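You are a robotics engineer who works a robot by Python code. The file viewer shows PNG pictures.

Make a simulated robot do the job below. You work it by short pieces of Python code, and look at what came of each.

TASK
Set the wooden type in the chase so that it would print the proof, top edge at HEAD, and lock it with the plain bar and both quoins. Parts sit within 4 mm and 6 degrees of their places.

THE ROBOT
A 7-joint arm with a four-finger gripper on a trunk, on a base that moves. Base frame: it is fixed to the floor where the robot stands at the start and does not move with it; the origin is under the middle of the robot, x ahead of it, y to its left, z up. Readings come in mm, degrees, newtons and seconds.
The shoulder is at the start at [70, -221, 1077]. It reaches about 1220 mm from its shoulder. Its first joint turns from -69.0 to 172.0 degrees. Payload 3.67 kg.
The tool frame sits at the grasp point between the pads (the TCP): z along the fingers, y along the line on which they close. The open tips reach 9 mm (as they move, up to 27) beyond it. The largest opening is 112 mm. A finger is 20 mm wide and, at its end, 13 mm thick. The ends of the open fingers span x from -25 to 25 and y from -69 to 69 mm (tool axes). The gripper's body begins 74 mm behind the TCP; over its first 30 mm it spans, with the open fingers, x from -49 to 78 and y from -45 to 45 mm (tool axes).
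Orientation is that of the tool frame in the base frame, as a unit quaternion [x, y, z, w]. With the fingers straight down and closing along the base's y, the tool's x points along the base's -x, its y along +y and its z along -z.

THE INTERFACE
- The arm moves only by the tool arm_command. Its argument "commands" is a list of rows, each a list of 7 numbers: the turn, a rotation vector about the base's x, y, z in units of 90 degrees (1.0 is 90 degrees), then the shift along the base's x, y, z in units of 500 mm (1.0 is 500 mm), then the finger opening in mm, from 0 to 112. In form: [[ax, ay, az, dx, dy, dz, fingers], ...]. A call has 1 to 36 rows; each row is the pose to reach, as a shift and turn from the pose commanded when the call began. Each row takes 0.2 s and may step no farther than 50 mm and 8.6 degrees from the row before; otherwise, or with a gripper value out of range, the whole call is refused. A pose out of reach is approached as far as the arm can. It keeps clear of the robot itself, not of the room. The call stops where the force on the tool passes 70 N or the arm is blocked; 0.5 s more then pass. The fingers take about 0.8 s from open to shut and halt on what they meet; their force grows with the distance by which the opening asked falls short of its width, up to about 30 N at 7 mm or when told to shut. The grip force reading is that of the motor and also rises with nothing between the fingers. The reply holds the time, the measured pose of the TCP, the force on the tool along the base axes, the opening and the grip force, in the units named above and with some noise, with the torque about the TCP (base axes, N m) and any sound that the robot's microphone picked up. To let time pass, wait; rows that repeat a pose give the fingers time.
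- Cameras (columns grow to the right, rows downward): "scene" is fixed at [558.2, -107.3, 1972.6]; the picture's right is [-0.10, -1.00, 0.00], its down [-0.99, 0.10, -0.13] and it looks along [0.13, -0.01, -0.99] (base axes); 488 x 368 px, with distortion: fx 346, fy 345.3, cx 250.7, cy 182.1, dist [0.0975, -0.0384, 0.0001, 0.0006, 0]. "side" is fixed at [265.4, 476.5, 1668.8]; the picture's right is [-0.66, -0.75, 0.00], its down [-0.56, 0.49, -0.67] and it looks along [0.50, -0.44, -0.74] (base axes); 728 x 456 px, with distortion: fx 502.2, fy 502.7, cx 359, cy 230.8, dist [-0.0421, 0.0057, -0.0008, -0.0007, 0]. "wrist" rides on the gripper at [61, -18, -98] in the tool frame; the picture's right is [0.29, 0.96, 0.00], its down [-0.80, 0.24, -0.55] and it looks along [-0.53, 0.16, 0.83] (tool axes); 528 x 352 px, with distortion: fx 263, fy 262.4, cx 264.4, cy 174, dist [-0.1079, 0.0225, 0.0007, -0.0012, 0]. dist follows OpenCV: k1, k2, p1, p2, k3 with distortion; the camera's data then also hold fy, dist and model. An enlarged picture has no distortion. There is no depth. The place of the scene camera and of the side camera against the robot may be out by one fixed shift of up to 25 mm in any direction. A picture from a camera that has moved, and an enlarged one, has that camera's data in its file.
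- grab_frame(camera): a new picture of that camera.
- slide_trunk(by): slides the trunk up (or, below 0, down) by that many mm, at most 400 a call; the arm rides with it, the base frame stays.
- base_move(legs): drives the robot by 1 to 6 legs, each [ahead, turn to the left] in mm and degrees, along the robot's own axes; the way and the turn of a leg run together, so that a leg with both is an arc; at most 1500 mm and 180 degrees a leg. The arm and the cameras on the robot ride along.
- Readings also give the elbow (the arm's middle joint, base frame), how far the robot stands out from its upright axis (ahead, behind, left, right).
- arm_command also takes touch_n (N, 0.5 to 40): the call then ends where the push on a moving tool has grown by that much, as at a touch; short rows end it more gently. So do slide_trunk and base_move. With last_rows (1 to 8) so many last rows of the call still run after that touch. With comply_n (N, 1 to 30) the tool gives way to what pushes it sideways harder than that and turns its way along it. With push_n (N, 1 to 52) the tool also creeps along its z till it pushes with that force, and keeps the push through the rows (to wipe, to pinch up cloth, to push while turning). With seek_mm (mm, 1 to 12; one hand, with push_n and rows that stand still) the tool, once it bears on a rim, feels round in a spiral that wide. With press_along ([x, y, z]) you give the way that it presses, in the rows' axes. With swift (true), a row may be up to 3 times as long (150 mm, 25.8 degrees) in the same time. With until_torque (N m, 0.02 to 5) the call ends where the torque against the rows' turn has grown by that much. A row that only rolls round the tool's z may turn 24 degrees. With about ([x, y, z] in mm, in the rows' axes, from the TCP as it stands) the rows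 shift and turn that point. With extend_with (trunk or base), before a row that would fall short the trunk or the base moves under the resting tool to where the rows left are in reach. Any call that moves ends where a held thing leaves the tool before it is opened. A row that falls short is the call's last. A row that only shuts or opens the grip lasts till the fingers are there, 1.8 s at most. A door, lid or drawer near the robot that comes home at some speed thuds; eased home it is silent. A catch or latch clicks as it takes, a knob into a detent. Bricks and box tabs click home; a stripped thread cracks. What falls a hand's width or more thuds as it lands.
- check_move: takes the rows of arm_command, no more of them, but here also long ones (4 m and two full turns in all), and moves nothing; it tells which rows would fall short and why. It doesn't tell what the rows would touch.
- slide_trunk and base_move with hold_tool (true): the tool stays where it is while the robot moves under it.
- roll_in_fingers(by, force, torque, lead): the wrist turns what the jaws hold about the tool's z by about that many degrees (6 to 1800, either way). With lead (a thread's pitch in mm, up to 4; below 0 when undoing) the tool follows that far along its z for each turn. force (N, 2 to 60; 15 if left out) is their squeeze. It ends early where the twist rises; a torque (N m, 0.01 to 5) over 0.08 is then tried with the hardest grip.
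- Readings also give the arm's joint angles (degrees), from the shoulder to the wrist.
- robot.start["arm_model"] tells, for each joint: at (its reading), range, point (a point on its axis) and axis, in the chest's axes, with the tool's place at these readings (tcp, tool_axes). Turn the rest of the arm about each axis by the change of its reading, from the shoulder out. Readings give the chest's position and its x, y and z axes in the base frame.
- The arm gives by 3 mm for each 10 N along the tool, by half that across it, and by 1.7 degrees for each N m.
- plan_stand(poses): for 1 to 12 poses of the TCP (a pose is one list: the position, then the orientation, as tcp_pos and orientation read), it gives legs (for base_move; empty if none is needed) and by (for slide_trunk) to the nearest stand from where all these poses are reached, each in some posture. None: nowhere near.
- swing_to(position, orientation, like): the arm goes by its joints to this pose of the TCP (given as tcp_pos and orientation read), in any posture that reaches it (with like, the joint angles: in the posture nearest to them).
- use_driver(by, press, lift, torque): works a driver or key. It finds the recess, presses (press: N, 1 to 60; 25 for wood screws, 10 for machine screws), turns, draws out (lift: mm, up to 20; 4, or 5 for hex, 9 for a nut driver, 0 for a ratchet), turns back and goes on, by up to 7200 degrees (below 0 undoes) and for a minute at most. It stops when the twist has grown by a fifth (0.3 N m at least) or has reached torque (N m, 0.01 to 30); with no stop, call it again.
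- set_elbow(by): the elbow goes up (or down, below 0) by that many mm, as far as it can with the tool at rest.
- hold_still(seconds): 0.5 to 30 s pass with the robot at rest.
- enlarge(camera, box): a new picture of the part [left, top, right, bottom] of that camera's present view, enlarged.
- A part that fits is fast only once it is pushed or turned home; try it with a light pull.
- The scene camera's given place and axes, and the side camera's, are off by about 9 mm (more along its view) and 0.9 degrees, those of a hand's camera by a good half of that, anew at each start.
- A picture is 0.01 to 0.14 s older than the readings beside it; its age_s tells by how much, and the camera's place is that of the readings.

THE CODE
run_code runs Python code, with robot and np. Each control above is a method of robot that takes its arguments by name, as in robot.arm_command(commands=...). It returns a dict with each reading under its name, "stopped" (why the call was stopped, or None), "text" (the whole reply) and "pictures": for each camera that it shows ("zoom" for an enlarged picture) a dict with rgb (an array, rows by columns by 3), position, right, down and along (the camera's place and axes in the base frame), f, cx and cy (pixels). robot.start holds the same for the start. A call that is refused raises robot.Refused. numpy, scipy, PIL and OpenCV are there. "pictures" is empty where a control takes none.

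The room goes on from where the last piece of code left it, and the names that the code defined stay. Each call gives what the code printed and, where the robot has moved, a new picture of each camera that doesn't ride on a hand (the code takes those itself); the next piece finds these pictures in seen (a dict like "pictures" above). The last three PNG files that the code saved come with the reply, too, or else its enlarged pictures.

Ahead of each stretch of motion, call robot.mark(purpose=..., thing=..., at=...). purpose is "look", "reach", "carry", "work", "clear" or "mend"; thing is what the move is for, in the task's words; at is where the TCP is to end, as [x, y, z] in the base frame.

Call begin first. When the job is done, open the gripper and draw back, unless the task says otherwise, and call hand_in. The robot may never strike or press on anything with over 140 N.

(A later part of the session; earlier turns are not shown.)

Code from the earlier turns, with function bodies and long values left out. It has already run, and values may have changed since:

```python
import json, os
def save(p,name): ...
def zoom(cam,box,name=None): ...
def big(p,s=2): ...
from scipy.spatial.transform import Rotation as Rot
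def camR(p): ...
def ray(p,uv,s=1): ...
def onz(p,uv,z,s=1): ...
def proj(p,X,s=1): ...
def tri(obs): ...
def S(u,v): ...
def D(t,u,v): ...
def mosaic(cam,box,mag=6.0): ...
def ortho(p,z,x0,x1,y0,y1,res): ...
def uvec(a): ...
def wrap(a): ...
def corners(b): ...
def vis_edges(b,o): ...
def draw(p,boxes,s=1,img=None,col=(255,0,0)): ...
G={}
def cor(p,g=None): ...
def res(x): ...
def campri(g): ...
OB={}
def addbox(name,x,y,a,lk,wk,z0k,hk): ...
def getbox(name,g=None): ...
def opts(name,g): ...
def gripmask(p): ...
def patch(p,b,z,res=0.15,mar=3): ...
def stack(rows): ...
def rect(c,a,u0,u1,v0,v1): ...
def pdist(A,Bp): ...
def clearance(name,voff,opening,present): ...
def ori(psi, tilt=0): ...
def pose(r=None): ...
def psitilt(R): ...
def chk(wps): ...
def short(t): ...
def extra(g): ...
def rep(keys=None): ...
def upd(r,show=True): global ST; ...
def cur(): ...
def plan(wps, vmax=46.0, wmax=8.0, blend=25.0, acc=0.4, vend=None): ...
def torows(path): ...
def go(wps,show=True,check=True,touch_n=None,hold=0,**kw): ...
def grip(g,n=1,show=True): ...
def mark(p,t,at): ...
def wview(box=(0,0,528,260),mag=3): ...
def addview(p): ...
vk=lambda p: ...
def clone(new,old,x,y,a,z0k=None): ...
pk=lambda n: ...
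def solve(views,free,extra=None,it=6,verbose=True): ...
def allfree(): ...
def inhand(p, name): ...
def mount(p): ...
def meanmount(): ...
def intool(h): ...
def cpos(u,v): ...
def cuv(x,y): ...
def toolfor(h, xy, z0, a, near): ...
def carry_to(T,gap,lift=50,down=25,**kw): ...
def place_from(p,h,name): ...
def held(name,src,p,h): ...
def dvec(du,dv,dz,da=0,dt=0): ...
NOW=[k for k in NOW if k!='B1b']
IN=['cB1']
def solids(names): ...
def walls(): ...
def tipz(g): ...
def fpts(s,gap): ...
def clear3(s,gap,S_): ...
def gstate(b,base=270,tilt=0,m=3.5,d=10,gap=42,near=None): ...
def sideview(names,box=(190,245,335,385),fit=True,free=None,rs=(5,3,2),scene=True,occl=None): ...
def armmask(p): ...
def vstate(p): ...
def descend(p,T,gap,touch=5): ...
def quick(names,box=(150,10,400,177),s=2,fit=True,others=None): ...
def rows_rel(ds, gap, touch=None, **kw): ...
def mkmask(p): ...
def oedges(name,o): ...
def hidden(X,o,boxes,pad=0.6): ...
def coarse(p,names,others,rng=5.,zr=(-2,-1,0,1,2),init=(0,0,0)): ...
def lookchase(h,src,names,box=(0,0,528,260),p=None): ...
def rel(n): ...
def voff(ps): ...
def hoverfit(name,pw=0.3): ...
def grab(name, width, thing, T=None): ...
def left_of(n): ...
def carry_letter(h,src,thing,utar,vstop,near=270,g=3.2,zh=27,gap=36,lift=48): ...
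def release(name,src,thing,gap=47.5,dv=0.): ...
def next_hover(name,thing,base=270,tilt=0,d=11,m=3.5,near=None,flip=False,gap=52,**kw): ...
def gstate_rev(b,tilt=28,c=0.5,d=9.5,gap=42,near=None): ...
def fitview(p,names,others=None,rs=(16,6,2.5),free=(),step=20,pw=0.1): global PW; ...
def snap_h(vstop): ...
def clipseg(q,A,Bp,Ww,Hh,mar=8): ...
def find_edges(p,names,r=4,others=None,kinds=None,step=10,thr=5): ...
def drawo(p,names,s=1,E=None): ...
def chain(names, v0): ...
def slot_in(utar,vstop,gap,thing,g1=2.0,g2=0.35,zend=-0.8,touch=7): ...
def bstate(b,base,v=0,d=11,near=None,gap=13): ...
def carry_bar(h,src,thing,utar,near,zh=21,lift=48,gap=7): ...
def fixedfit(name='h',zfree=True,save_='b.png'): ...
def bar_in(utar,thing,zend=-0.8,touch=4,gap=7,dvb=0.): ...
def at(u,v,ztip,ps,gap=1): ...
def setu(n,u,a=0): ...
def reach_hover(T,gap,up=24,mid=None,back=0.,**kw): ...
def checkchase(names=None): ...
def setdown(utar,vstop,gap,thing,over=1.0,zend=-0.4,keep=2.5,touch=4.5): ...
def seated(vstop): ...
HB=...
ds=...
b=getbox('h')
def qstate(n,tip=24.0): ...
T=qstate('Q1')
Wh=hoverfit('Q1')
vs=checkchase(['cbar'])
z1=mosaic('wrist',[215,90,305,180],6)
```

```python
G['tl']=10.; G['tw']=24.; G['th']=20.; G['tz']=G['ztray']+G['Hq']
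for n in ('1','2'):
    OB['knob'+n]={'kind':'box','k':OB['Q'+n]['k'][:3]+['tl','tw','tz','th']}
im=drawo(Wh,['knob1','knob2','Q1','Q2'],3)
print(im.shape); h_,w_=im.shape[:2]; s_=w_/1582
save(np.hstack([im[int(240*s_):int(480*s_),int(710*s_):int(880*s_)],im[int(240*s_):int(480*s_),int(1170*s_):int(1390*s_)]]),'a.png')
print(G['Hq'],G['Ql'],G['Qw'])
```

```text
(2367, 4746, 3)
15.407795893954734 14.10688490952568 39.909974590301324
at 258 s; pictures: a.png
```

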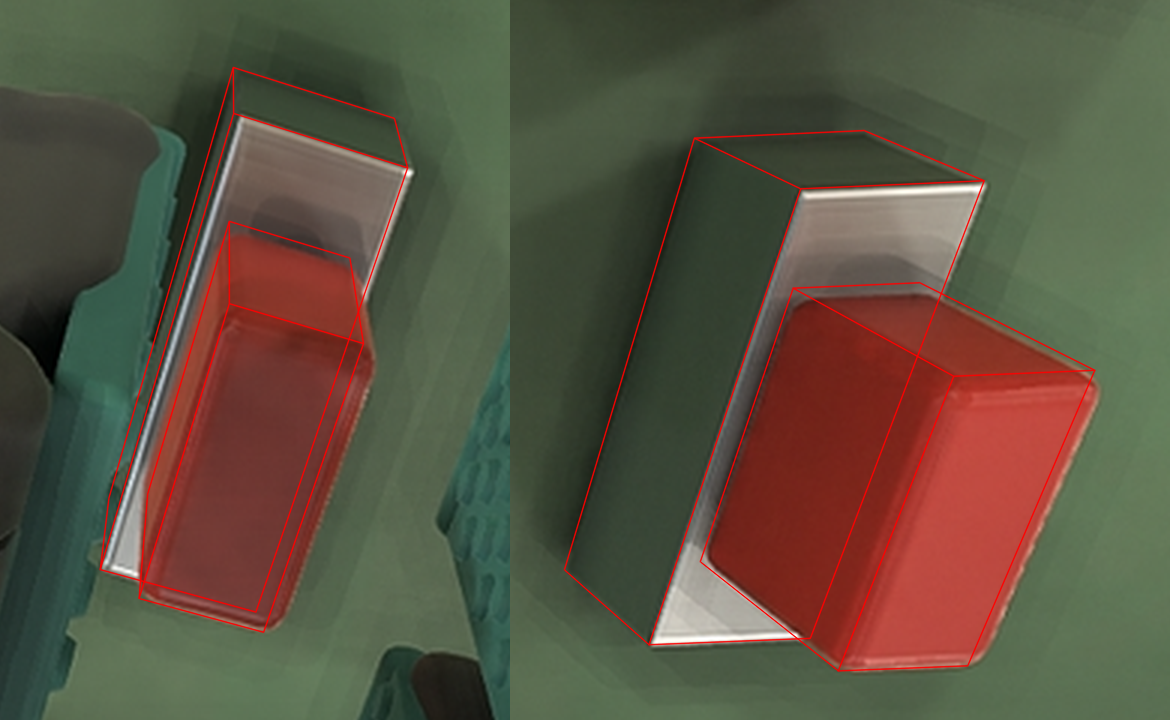

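```python
mark('reach','quoin',T); descend(Wh,T,24)
try:
    HB=grab('Q1',4,'quoin',T)
    o,Ro=intool(HB); print('tips over the bottom',o[2]-tipz(11))
except Exception as e:
    import traceback; traceback.print_exc()
```

```text
delta [  0.28   0.31 -22.63  -0.03   0.49]
t 259.6 tcp [712.2 -80.3 895.9] psi,tilt,roll [259.45   0.35  -0.29] F [0.5, -0.6, -0.3] gap 23.3 0.0 J [126.3, 26.9, 47.0, 106.6, -62.5, -60.4, -19.5] 
w150 n71 mad 0.67
before closing: points 16 off [-0.26 -0.78  1.    0.07  0.18]
t 260.1 tcp [712.6 -80.6 895.6] psi,tilt,roll [259.45   0.35  -0.29] F [-0.8, -0.4, 0.0] gap 12.0 20.8 J [126.3, 27.0, 47.0, 106.6, -62.5, -60.3, -19.5]  ('mean force', [-0.18, -0.17, 0.35])
w151 n62 mad 0.78
w151 n73 mad 0.67
moved [-0.22 -0.21 -0.64] in tool [-0.92  1.46 51.4 ]
tips over the bottom 24.866553434429235
at 260 s; pictures: scene, side, c.png
```

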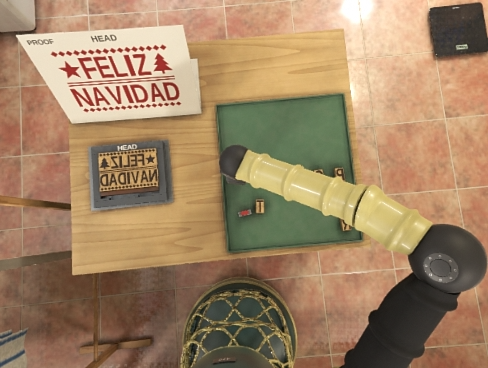

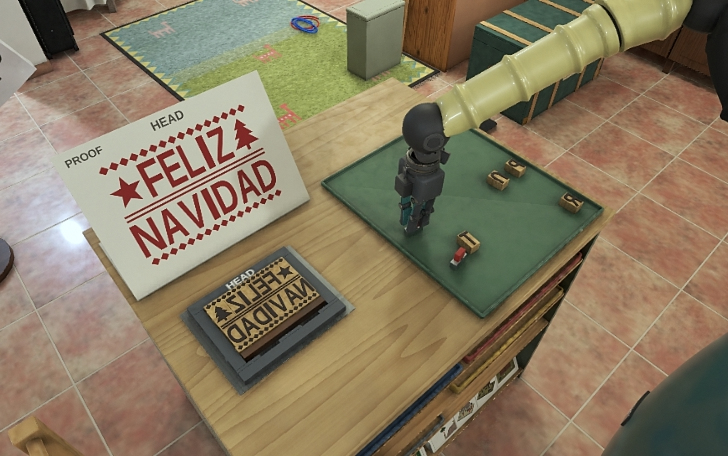

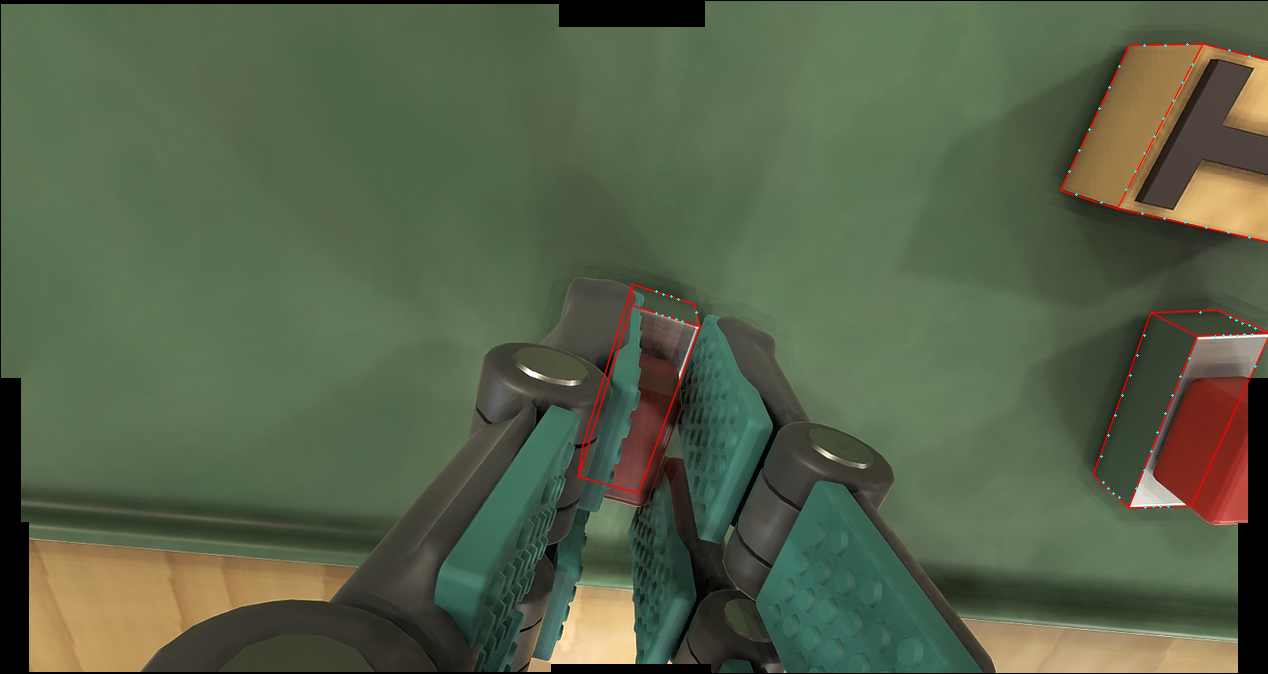

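```python
o,Ro=intool(HB); print(np.round(Ro,4))
Tq,ro=toolfor(HB,cpos(-73.5,46.5),G['zin']+21.5,G['C','a'],270); Tq=Tq-voff(Tq[3]); Tq[3]=270+G['C','a']; print(Tq,ro)
mark('carry','quoin',Tq); carry_to(Tq,4,lift=42,down=20)
Wc=lookchase(HB,'Q1',['C']+IN)
def qside(name='h',out='b.png'):
    b=getbox(name); clone('hQ','Q1',b['x'],b['y'],b['a'],OB[name]['k'][5])
    vs=sideview(['hQ'],free=pk('hQ'),rs=(5,3,2),occl=IN,scene=False); print('side:',rel('hQ'))
    q=cor(vs[0]); c=proj(q,[[b['x'],b['y'],b['z0']+8]])[0]*3; im=drawo(vs[0],['hQ','C'],3,vs[0]['E']); x0,y0=int(c[0]-450),int(c[1]-400)
    save(im[max(y0,0):y0+750,max(x0,0):x0+900],out); return vs
vs=qside()
```

```text
[[ 0.01 -1.   -0.  ]
 [-1.   -0.01 -0.01]
 [ 0.01  0.   -1.  ]]
[679.55 312.88 916.29 270.74   0.17] -0.6927644320275009
t 262.9 tcp [677.8 313.9 917.8] psi,tilt,roll [270.32   0.     0.16] F [-0.1, 0.3, 0.0] gap 12.0 20.5 J [119.3, -9.1, 61.3, 80.1, -52.3, -66.6, -16.9] 
w152 n122 mad 0.30
coarse [ 0.78  0.5  -1.5   0.  ] view off [ 0.02  0.15  0.    2.91  0.44 -0.52]
wrist: h u -76.13 v 46.90 (right 26.94 left 66.85) a -0.93 z 23.03 tilt [-0.73 -0.26]
si153 n1 mad 0.00
side: hQ u -75.48 v 46.89 (right 26.93 left 66.84) a -0.85 z 23.03
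at 263 s; pictures: scene, side, a.png, b.png
```

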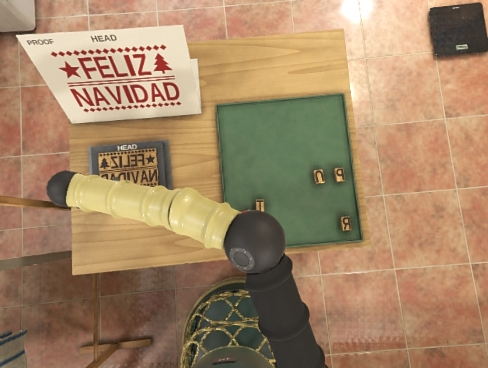

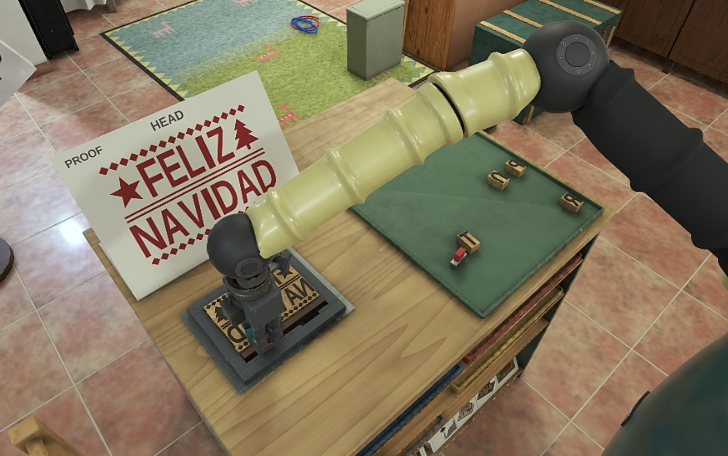

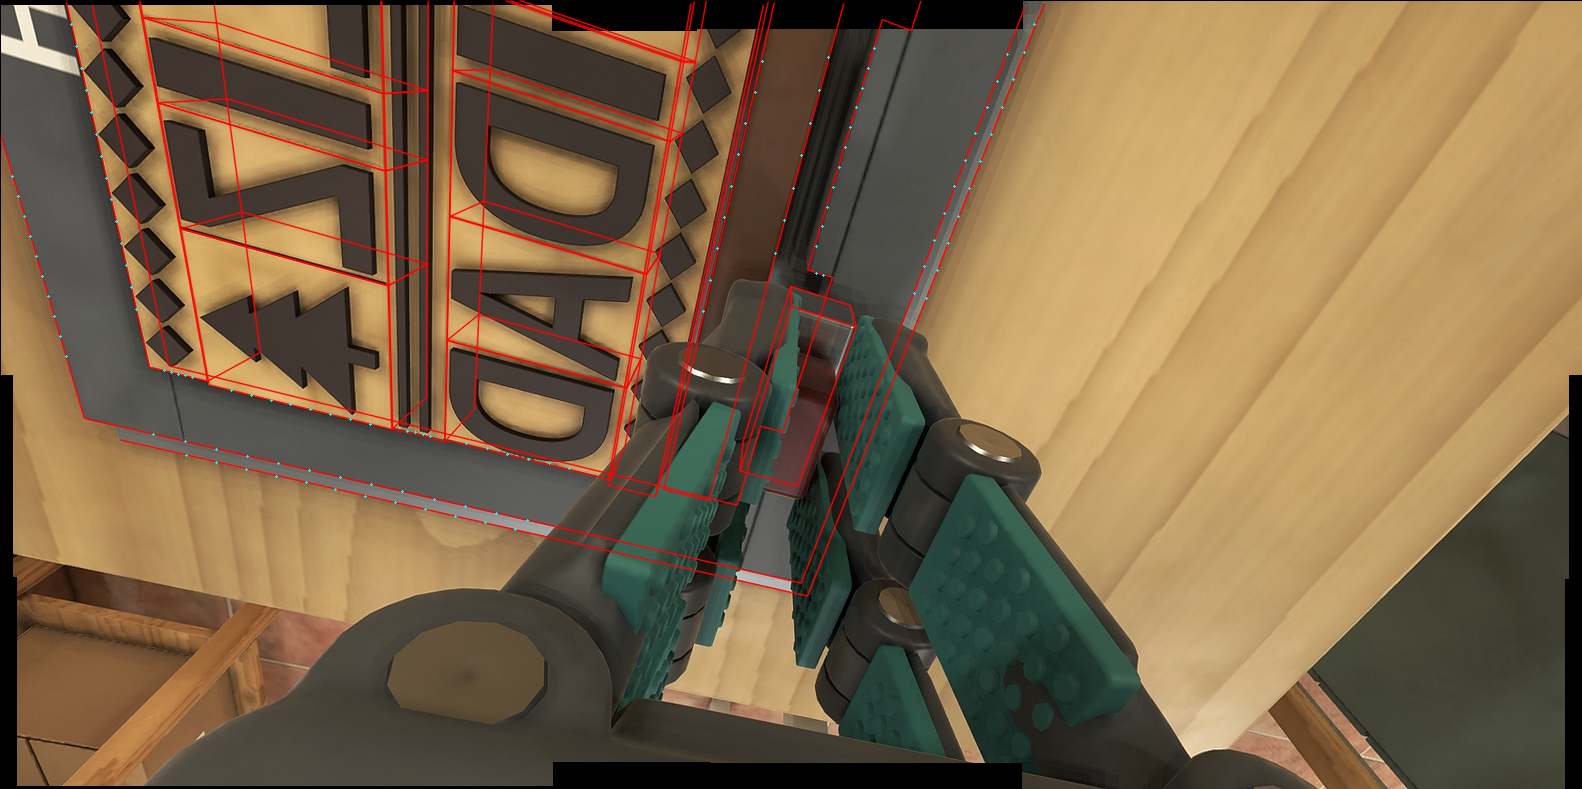

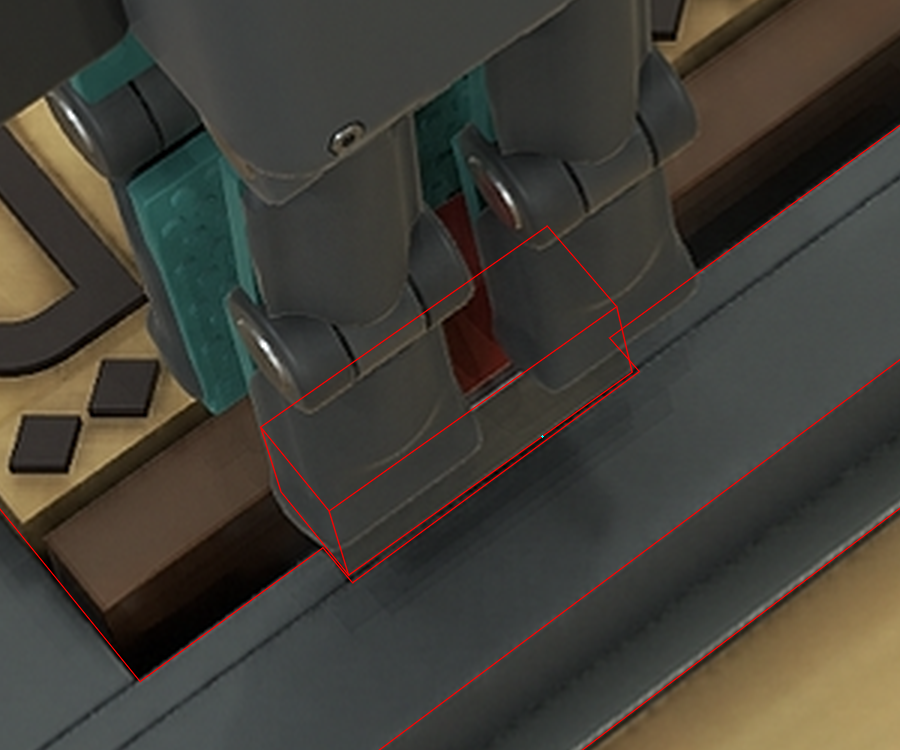

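```python
def square(h,y=1.1):
    om,Rc=meanmount(); o,Ro=intool(h); pit=np.arcsin(Ro[0,2]); 
    R0=np.array([[0,-1.,0],[-1,0,0],[0,0,-1]]); Rn=Rot.from_euler('y',-pit).as_matrix()@R0
    o=o.copy(); o[1]=y; return (Rc@(o-om),Rc@Rn)
HB0=HB; HB=square(HB0); print(intool(HB))
Wc=lookchase(HB,'Q1',['C']+IN,p=Wc)
def wcrop(p,names,out='b.png',box=(690,220,930,420)):
    im=drawo(p,names,4); s_=im.shape[1]/1582; a=im[int(box[1]*s_):int(box[3]*s_),int(box[0]*s_):int(box[2]*s_)]
    im0=drawo(p,[],4); b=im0[int(box[1]*s_):int(box[3]*s_),int(box[0]*s_):int(box[2]*s_)]
    b=np.clip((b/255.)**0.7*330,0,255).astype(np.uint8)
    save(np.hstack([a,b]),out)
wcrop(Wc,['C','h','cbar'])
print({k:round(v,2) for k,v in G.items() if isinstance(k,tuple) and k[0]=='C'})
```

```text
(array([-0.92,  1.1 , 51.4 ]), array([[ 0., -1., -0.],
       [-1.,  0., -0.],
       [-0.,  0., -1.]]))
w152 n122 mad 0.30
coarse [ 0.78  0.5  -1.5   0.  ] view off [ 0.02  0.15  0.    2.91  0.44 -0.52]
wrist: h u -75.77 v 46.90 (right 26.94 left 66.85) a -0.38 z 23.03 tilt [-0.04 -0.25]
{('C', 'x'): np.float64(754.77), ('C', 'y'): np.float64(269.92), ('C', 'a'): np.float64(0.74)}
at 263 s; pictures: a.png, b.png
```

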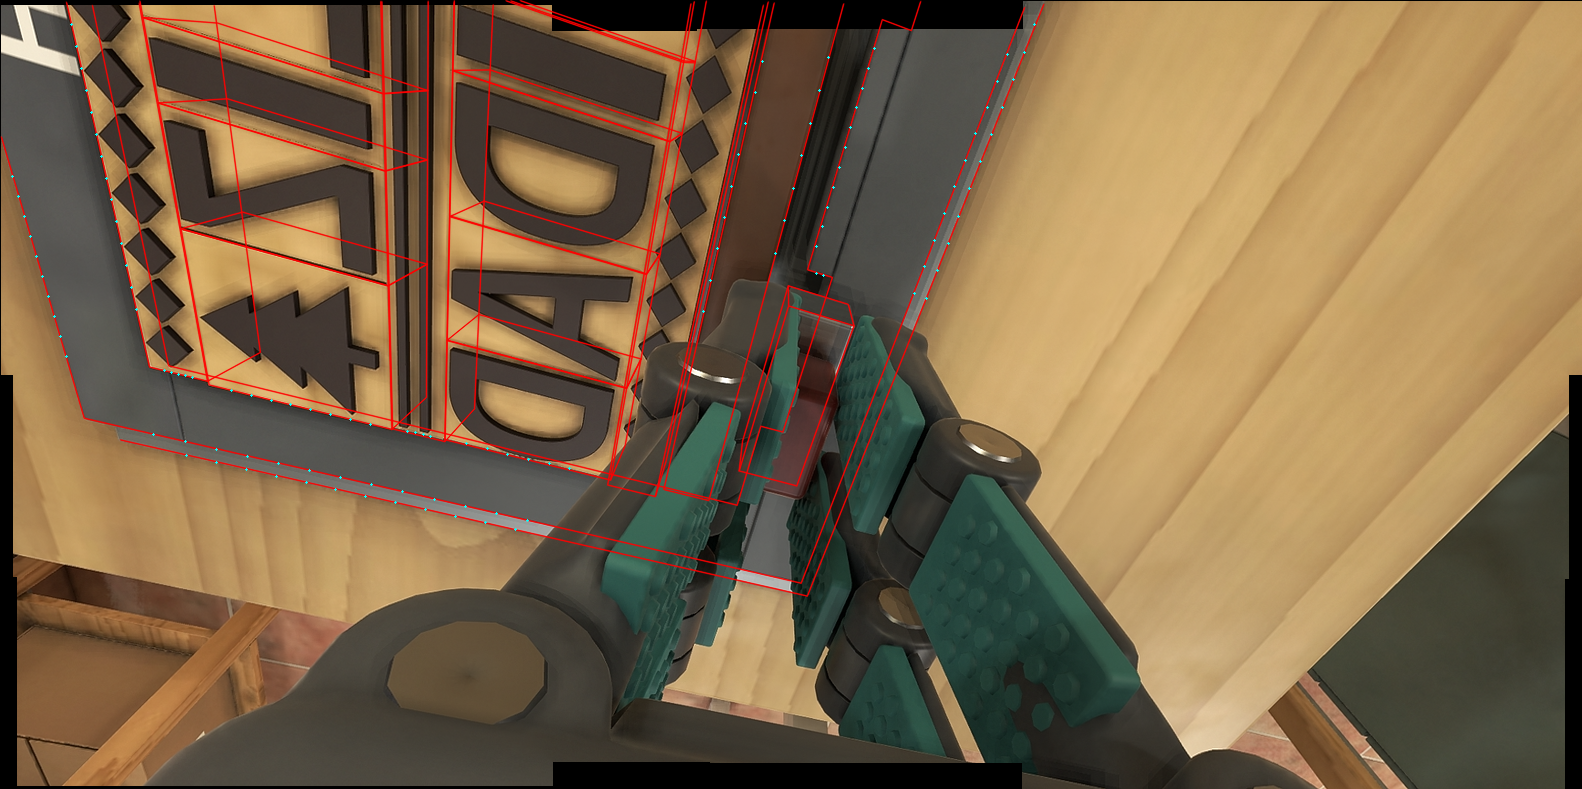

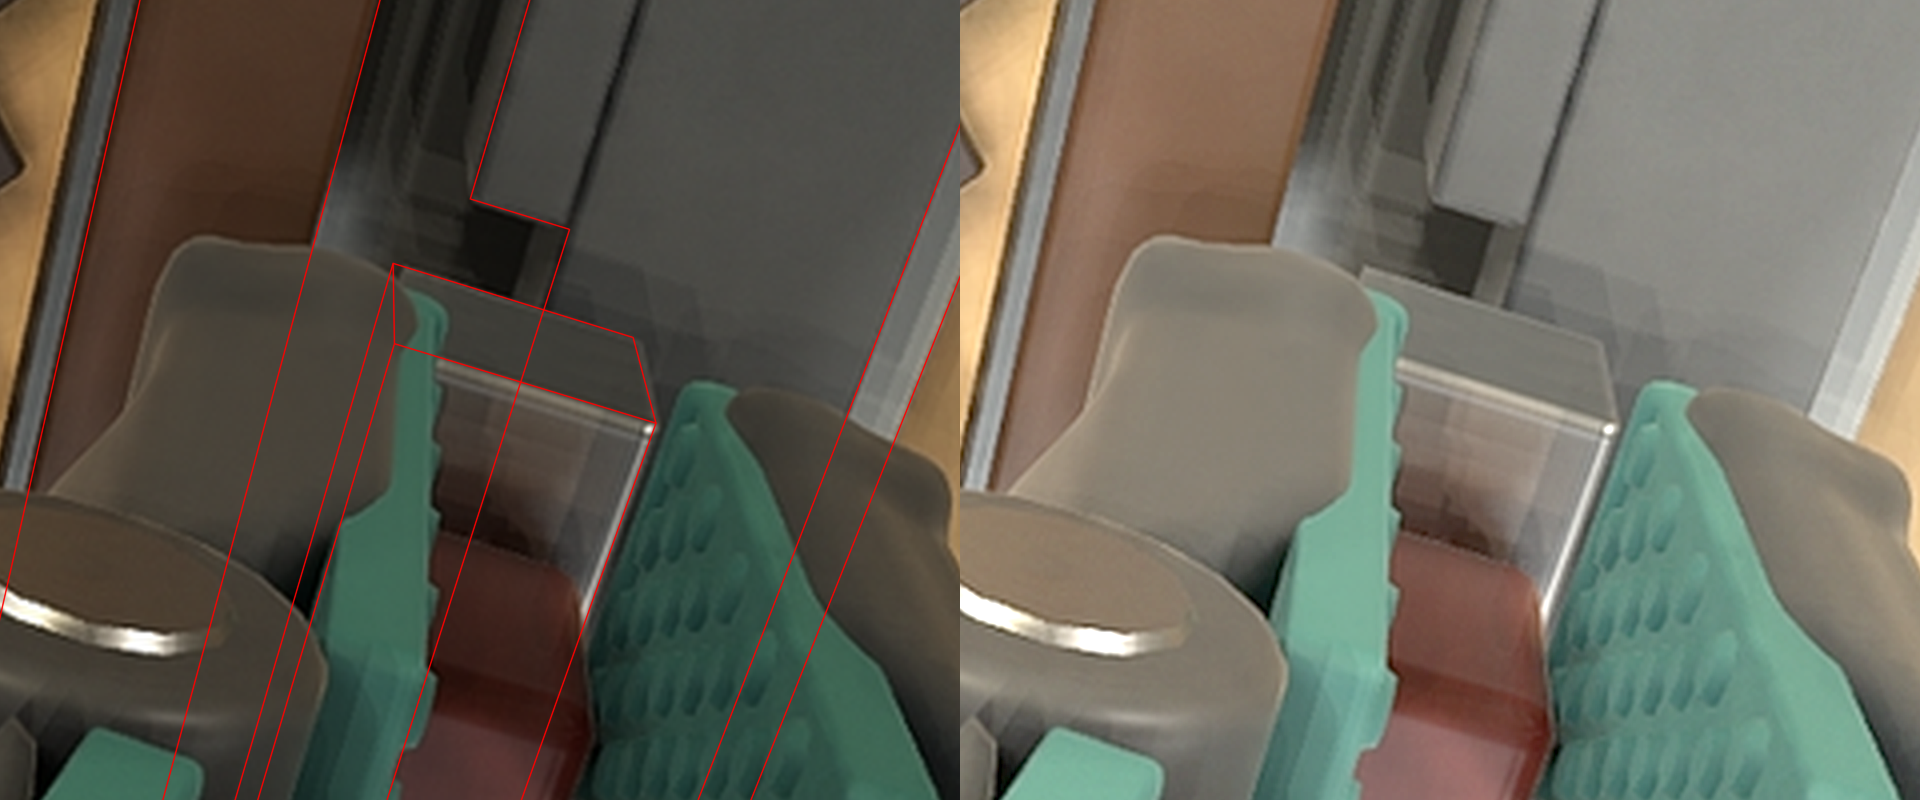

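```python
HB=square(HB0,1.3)
ds=[(1.0,-1.0,-2.6,0.4),(2.3,-1.8,-5.2,0.4),(2.8,-1.9,-6.6,0.4)]
mark('carry','quoin',cur()+dvec(*ds[-1])); r=rows_rel(ds,4,3.5)
Wc=lookchase(HB,'Q1',['C']+IN); wcrop(Wc,['C','h','cbar']); os.remove('a.png')
```

```text
t 264.4 tcp [679.6 312.  911. ] psi,tilt,roll [270.81   0.     0.16] F [0.0, 0.1, -0.2] gap 12.0 20.9 J [118.2, -8.6, 61.5, 80.2, -53.7, -66.6, -17.1] STOP: stopped in row 3: the force on the tool changed by as much as was asked; the commanded pose now lies on the row's line, as far along as the tool got
w154 n116 mad 0.32
coarse [0.8 0.  0.  1. ] view off [0.07 0.12 0.01 2.56 1.91 0.58]
wrist: h u -72.87 v 43.43 (right 23.48 left 63.39) a -0.01 z 15.53 tilt [ 0.03 -0.23]
at 264 s; pictures: scene, side, b.png
```

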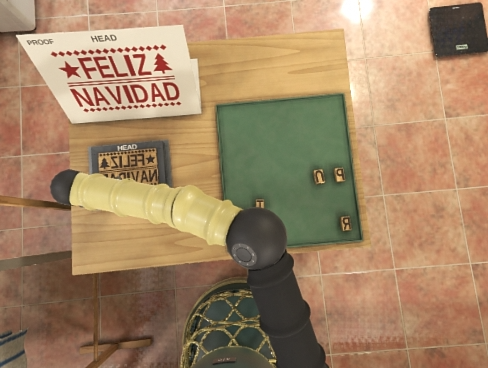

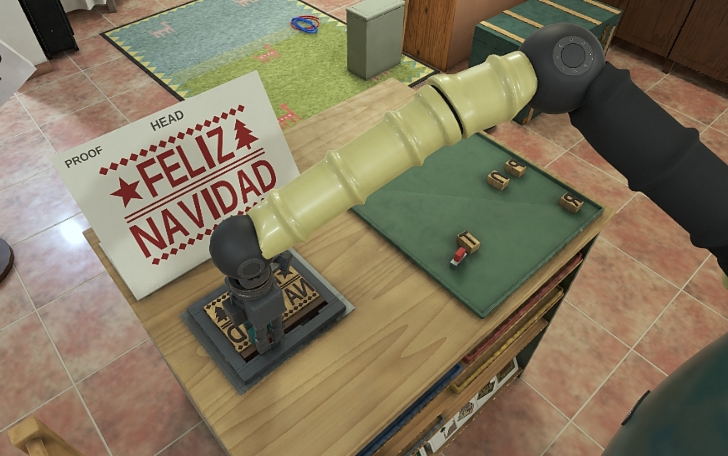

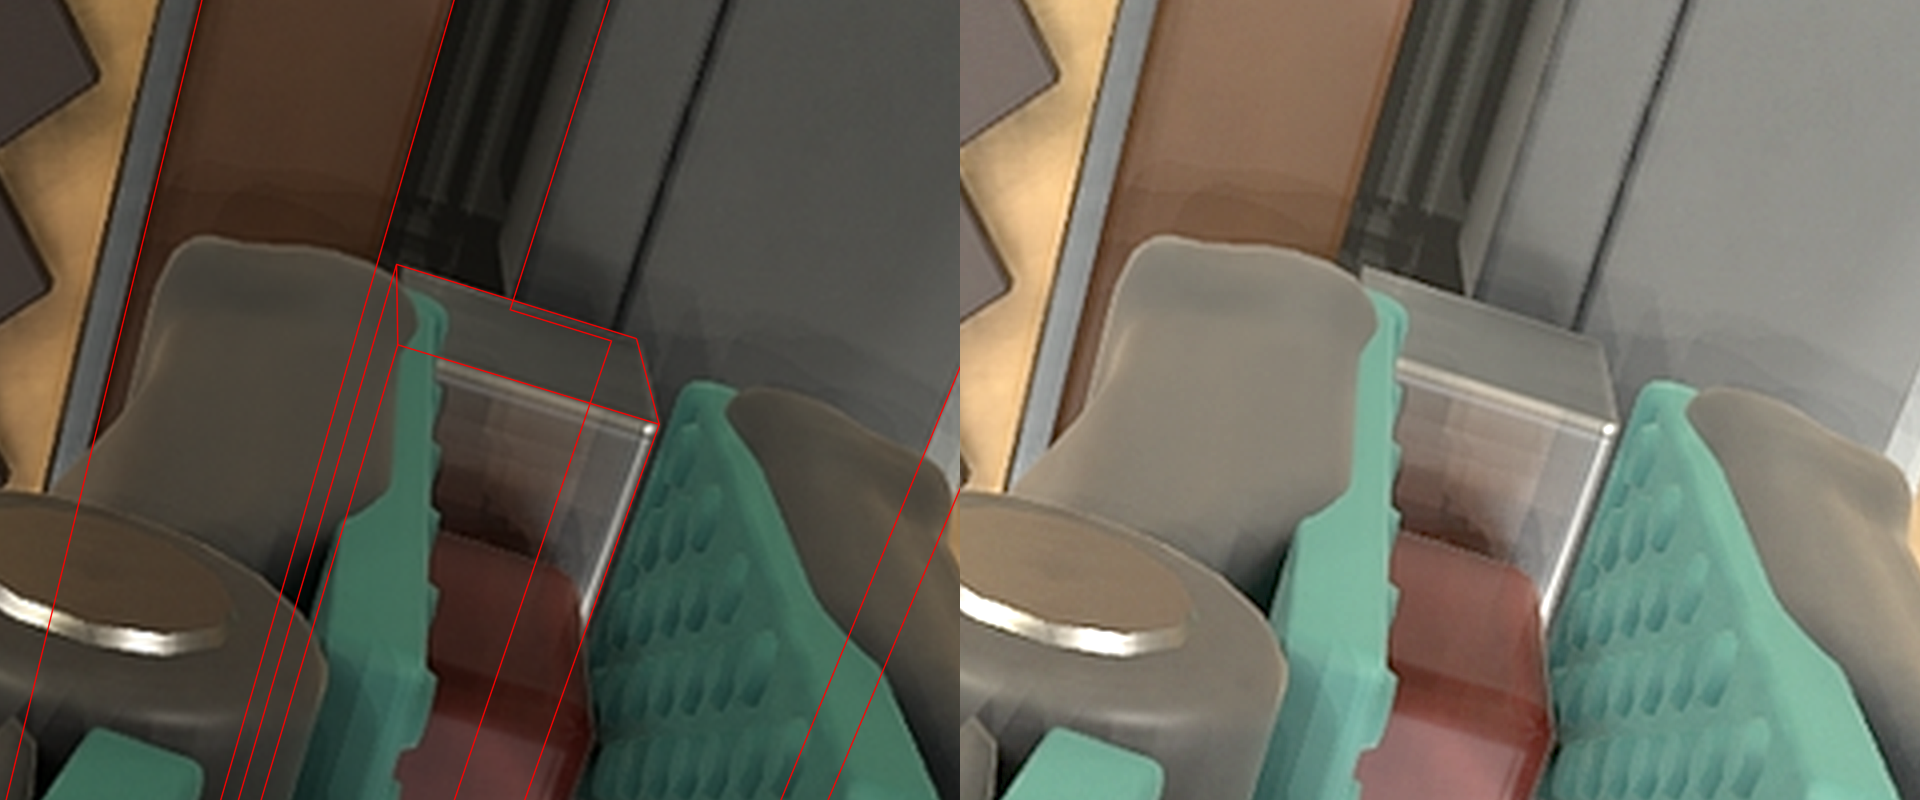

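```python
ds=[(0.9,0.7,0.5),(2.0,1.3,0.5),(3.0,1.5,0.5),(3.8,1.5,0.5)]
mark('work','quoin',cur()+dvec(*ds[-1])); r=rows_rel(ds,4,4)
setu('cbar',-56.8)
Wc=lookchase(HB,'Q1',['C']+IN); wcrop(Wc,['C','h','cbar']); os.remove('a.png')
vs=sideview(['cbar'],rs=(5,3,2),occl=IN,scene=False); print(rel('cbar'))
```

```text
t 265.6 tcp [684.1 313.2 912.5] psi,tilt,roll [270.81   0.     0.16] F [-0.3, 0.0, 0.5] gap 12.0 21.1 J [118.0, -8.9, 61.4, 79.4, -53.5, -66.9, -17.5] 
w155 n113 mad 0.42
coarse [0.83 0.   0.   0.  ] view off [0.1  0.12 0.05 1.76 2.01 0.42]
wrist: h u -69.52 v 45.01 (right 25.06 left 64.97) a -0.01 z 16.15 tilt [ 0.12 -0.22]
si156 n28 mad 0.35
cbar u -56.38 v 0.26 (right -89.18 left 89.70) a -0.08 z 0.00
at 266 s; pictures: scene, side, b.png
```

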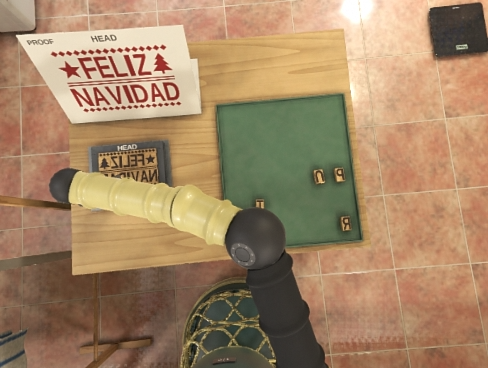

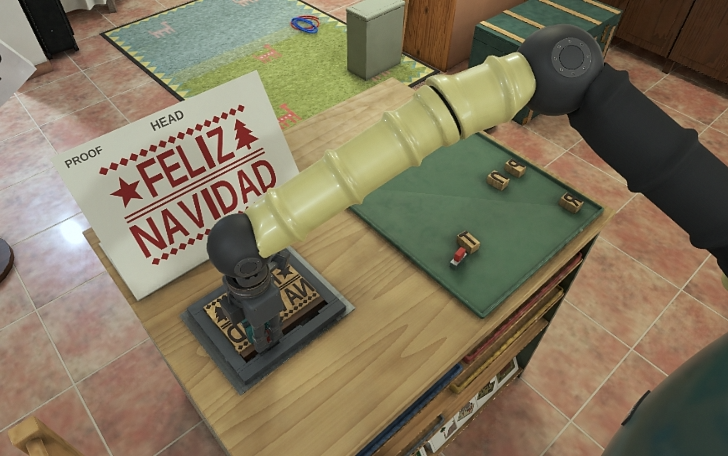

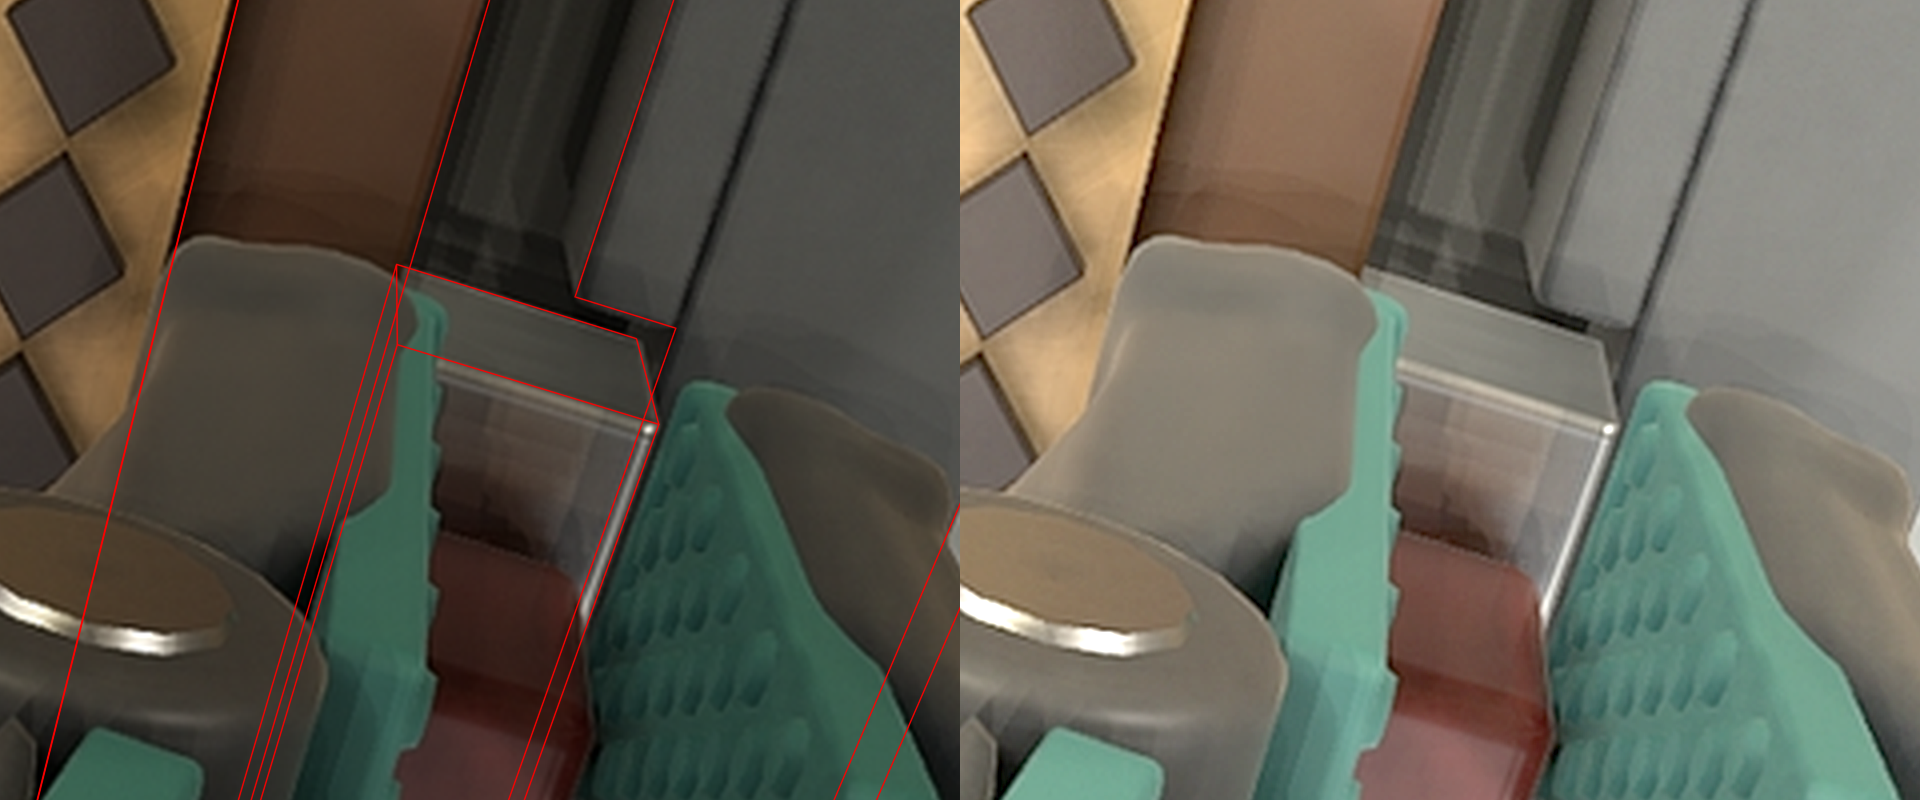

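```python
ds=[(-0.5,0,-1.2),(-0.8,0,-3),(-0.9,0,-6),(-0.9,0,-9.5),(-0.9,0,-12.5),(-0.9,0,-15),(-0.9,0,-16.8)]
mark('work','quoin',cur()+dvec(*ds[-1])); r=rows_rel(ds,4,6); print(r['text'])
Wc=lookchase(HB,'Q1',['C']+IN); wcrop(Wc,['C','h','cbar']); os.remove('a.png')
```

```text
t 267.4 tcp [682.9 313.2 895.4] psi,tilt,roll [270.81   0.     0.16] F [-0.4, 0.1, 3.1] gap 12.0 20.9 J [117.4, -9.3, 60.5, 79.7, -53.9, -65.6, -17.2]  ('heard', 'snap')
time: 267.4
tcp_pos: [682.9, 313.2, 895.4]
orientation: [0.712, -0.702, -0.001, 0.001]
contact_force: [-0.4, 0.1, 3.1]
ft_torque: [0.03, 0.0, -0.01]
finger_gap: 12.0
finger_force: 20.9
joint angles: [117.4, -9.3, 60.5, 79.7, -53.9, -65.6, -17.2]
elbow: [531.2, -106.0, 1294.3]
joints allow a turn about the tool's z of: [110.0, -160.0]
trunk travel left (down, up): [-527.0, 313.0]
robot x, y, heading: [0.6, -1.0, -0.0]
stands out: [739.0, 280.0, 373.0, 300.0]
chest position: [0.5, 0.2, 1078.7]
chest axes: [[1.0, 0.0, -0.0001], [0.0, 1.0, 0.0], [0.0001, 0.0, 1.0]]
heard: snap
w157 n101 mad 0.36
coarse [ 0.79  1.    0.5  -1.  ] view off [ 0.11  0.09  0.11  3.27  2.28 -0.68]
wrist: h u -70.49 v 45.22 (right 25.27 left 65.18) a -0.01 z 0.90 tilt [-0.1  -0.24]
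at 267 s; pictures: scene, side, b.png
```

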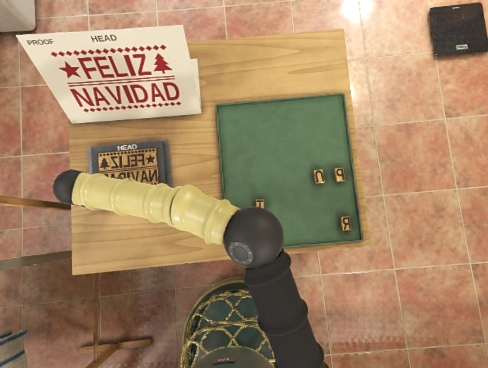

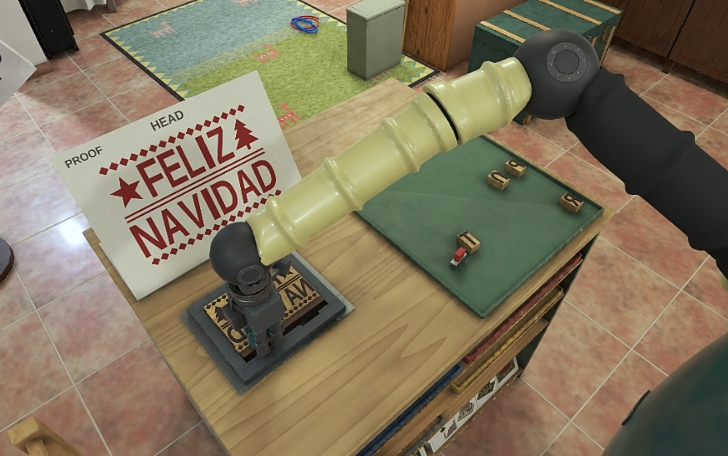

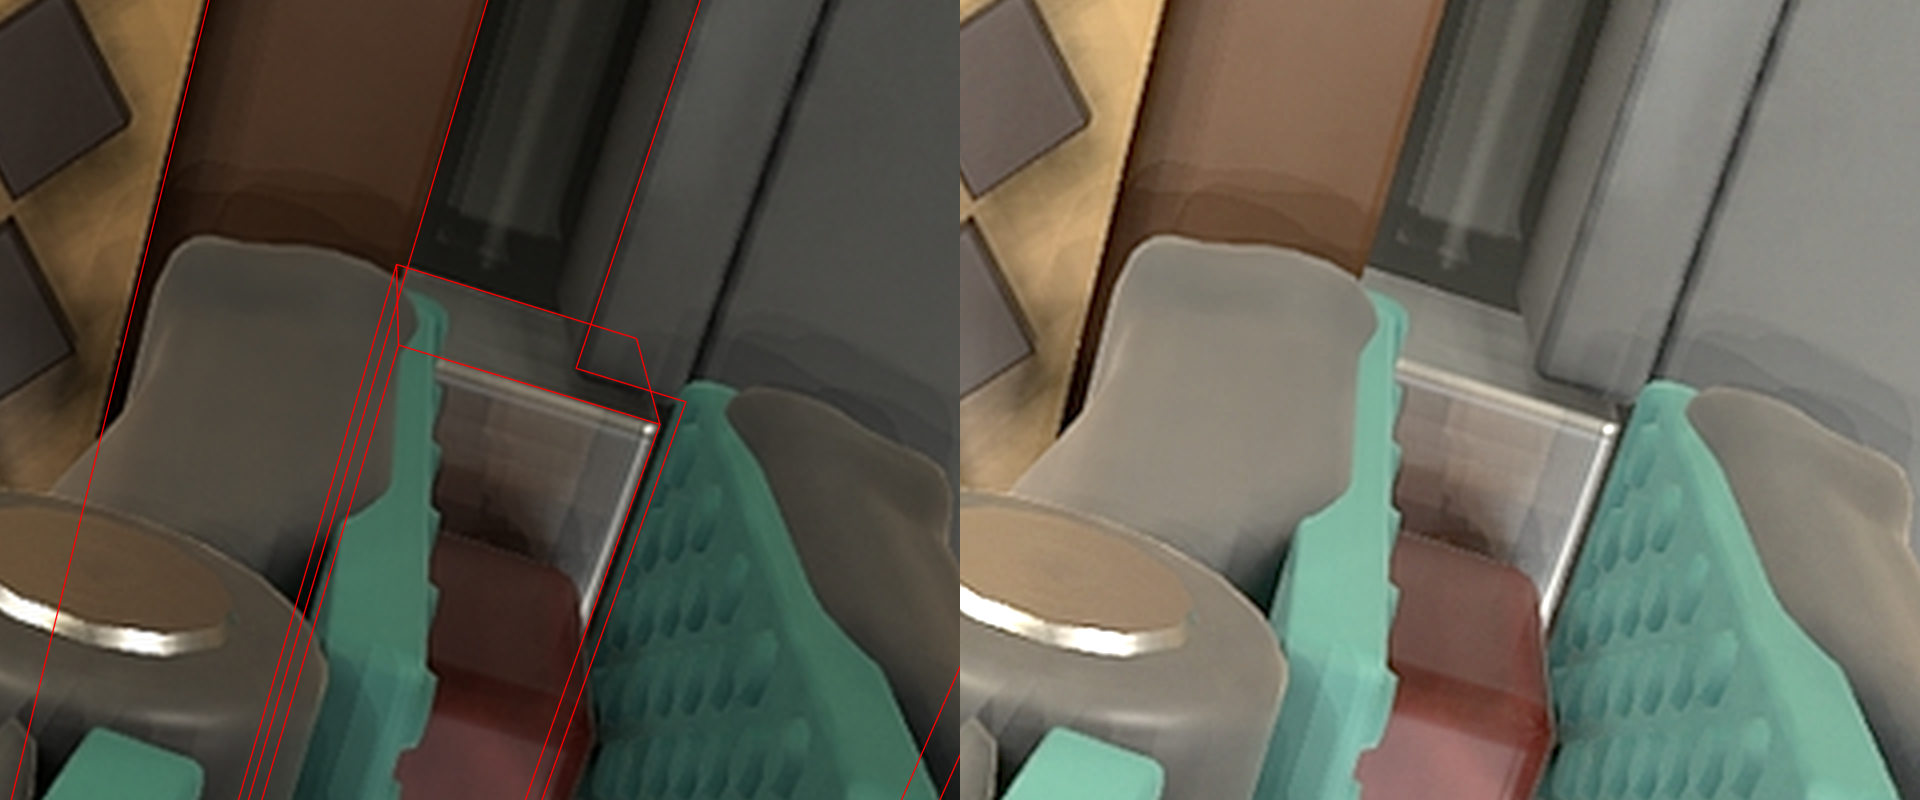

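```python
mark('work','quoin',cur()+[0,0,-2.5,0,0])
r=rows_rel([(0,0,-1.5),(0,0,-2.8),(0,0,-2.8)],4); print(r['tcp_pos'],r['contact_force'])
mark('work','quoin',cur()+[0,0,5,0,0])
r=rows_rel([(0,0,2.8),(0,0,4.3),(0,0,5.2),(0,0,5.2)],4); print(r['text'])
Wc=lookchase(HB,'Q1',['C']+IN); wcrop(Wc,['C','h','cbar']); os.remove('a.png')
```

```text
t 268.1 tcp [681.6 313.1 894.5] psi,tilt,roll [270.81   0.16   0.16] F [-3.6, 0.8, 4.9] gap 12.0 20.8 J [117.3, -9.2, 60.5, 79.9, -53.9, -65.5, -17.2] 
[681.6, 313.1, 894.5] [-3.6, 0.8, 4.9]
t 269.0 tcp [681.7 313.2 894.5] psi,tilt,roll [270.81   0.08   0.4 ] F [-6.5, -2.8, -5.9] gap 12.0 20.6 J [117.3, -9.3, 60.5, 79.7, -53.6, -65.7, -17.3] 
time: 269.0
tcp_pos: [681.7, 313.2, 894.5]
orientation: [0.712, -0.702, -0.003, 0.002]
contact_force: [-6.5, -2.8, -5.9]
ft_torque: [0.01, 0.08, -0.04]
finger_gap: 12.0
finger_force: 20.6
joint angles: [117.3, -9.3, 60.5, 79.7, -53.6, -65.7, -17.3]
elbow: [529.1, -104.3, 1296.9]
joints allow a turn about the tool's z of: [110.0, -160.0]
trunk travel left (down, up): [-527.0, 313.0]
robot x, y, heading: [0.6, -1.0, -0.0]
stands out: [740.0, 280.0, 373.0, 300.0]
chest position: [0.1, 0.0, 1078.6]
chest axes: [[1.0, -0.0001, -0.0001], [0.0001, 1.0, 0.0], [0.0001, 0.0, 1.0]]
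w158 n95 mad 0.40
coarse [0.79 1.   0.   0.  ] view off [ 0.1   0.1   0.05  2.89  2.2  -0.14]
wrist: h u -71.62 v 45.21 (right 25.25 left 65.16) a -0.03 z 0.02 tilt [-0.36 -0.26]
at 269 s; pictures: scene, side, b.png
```

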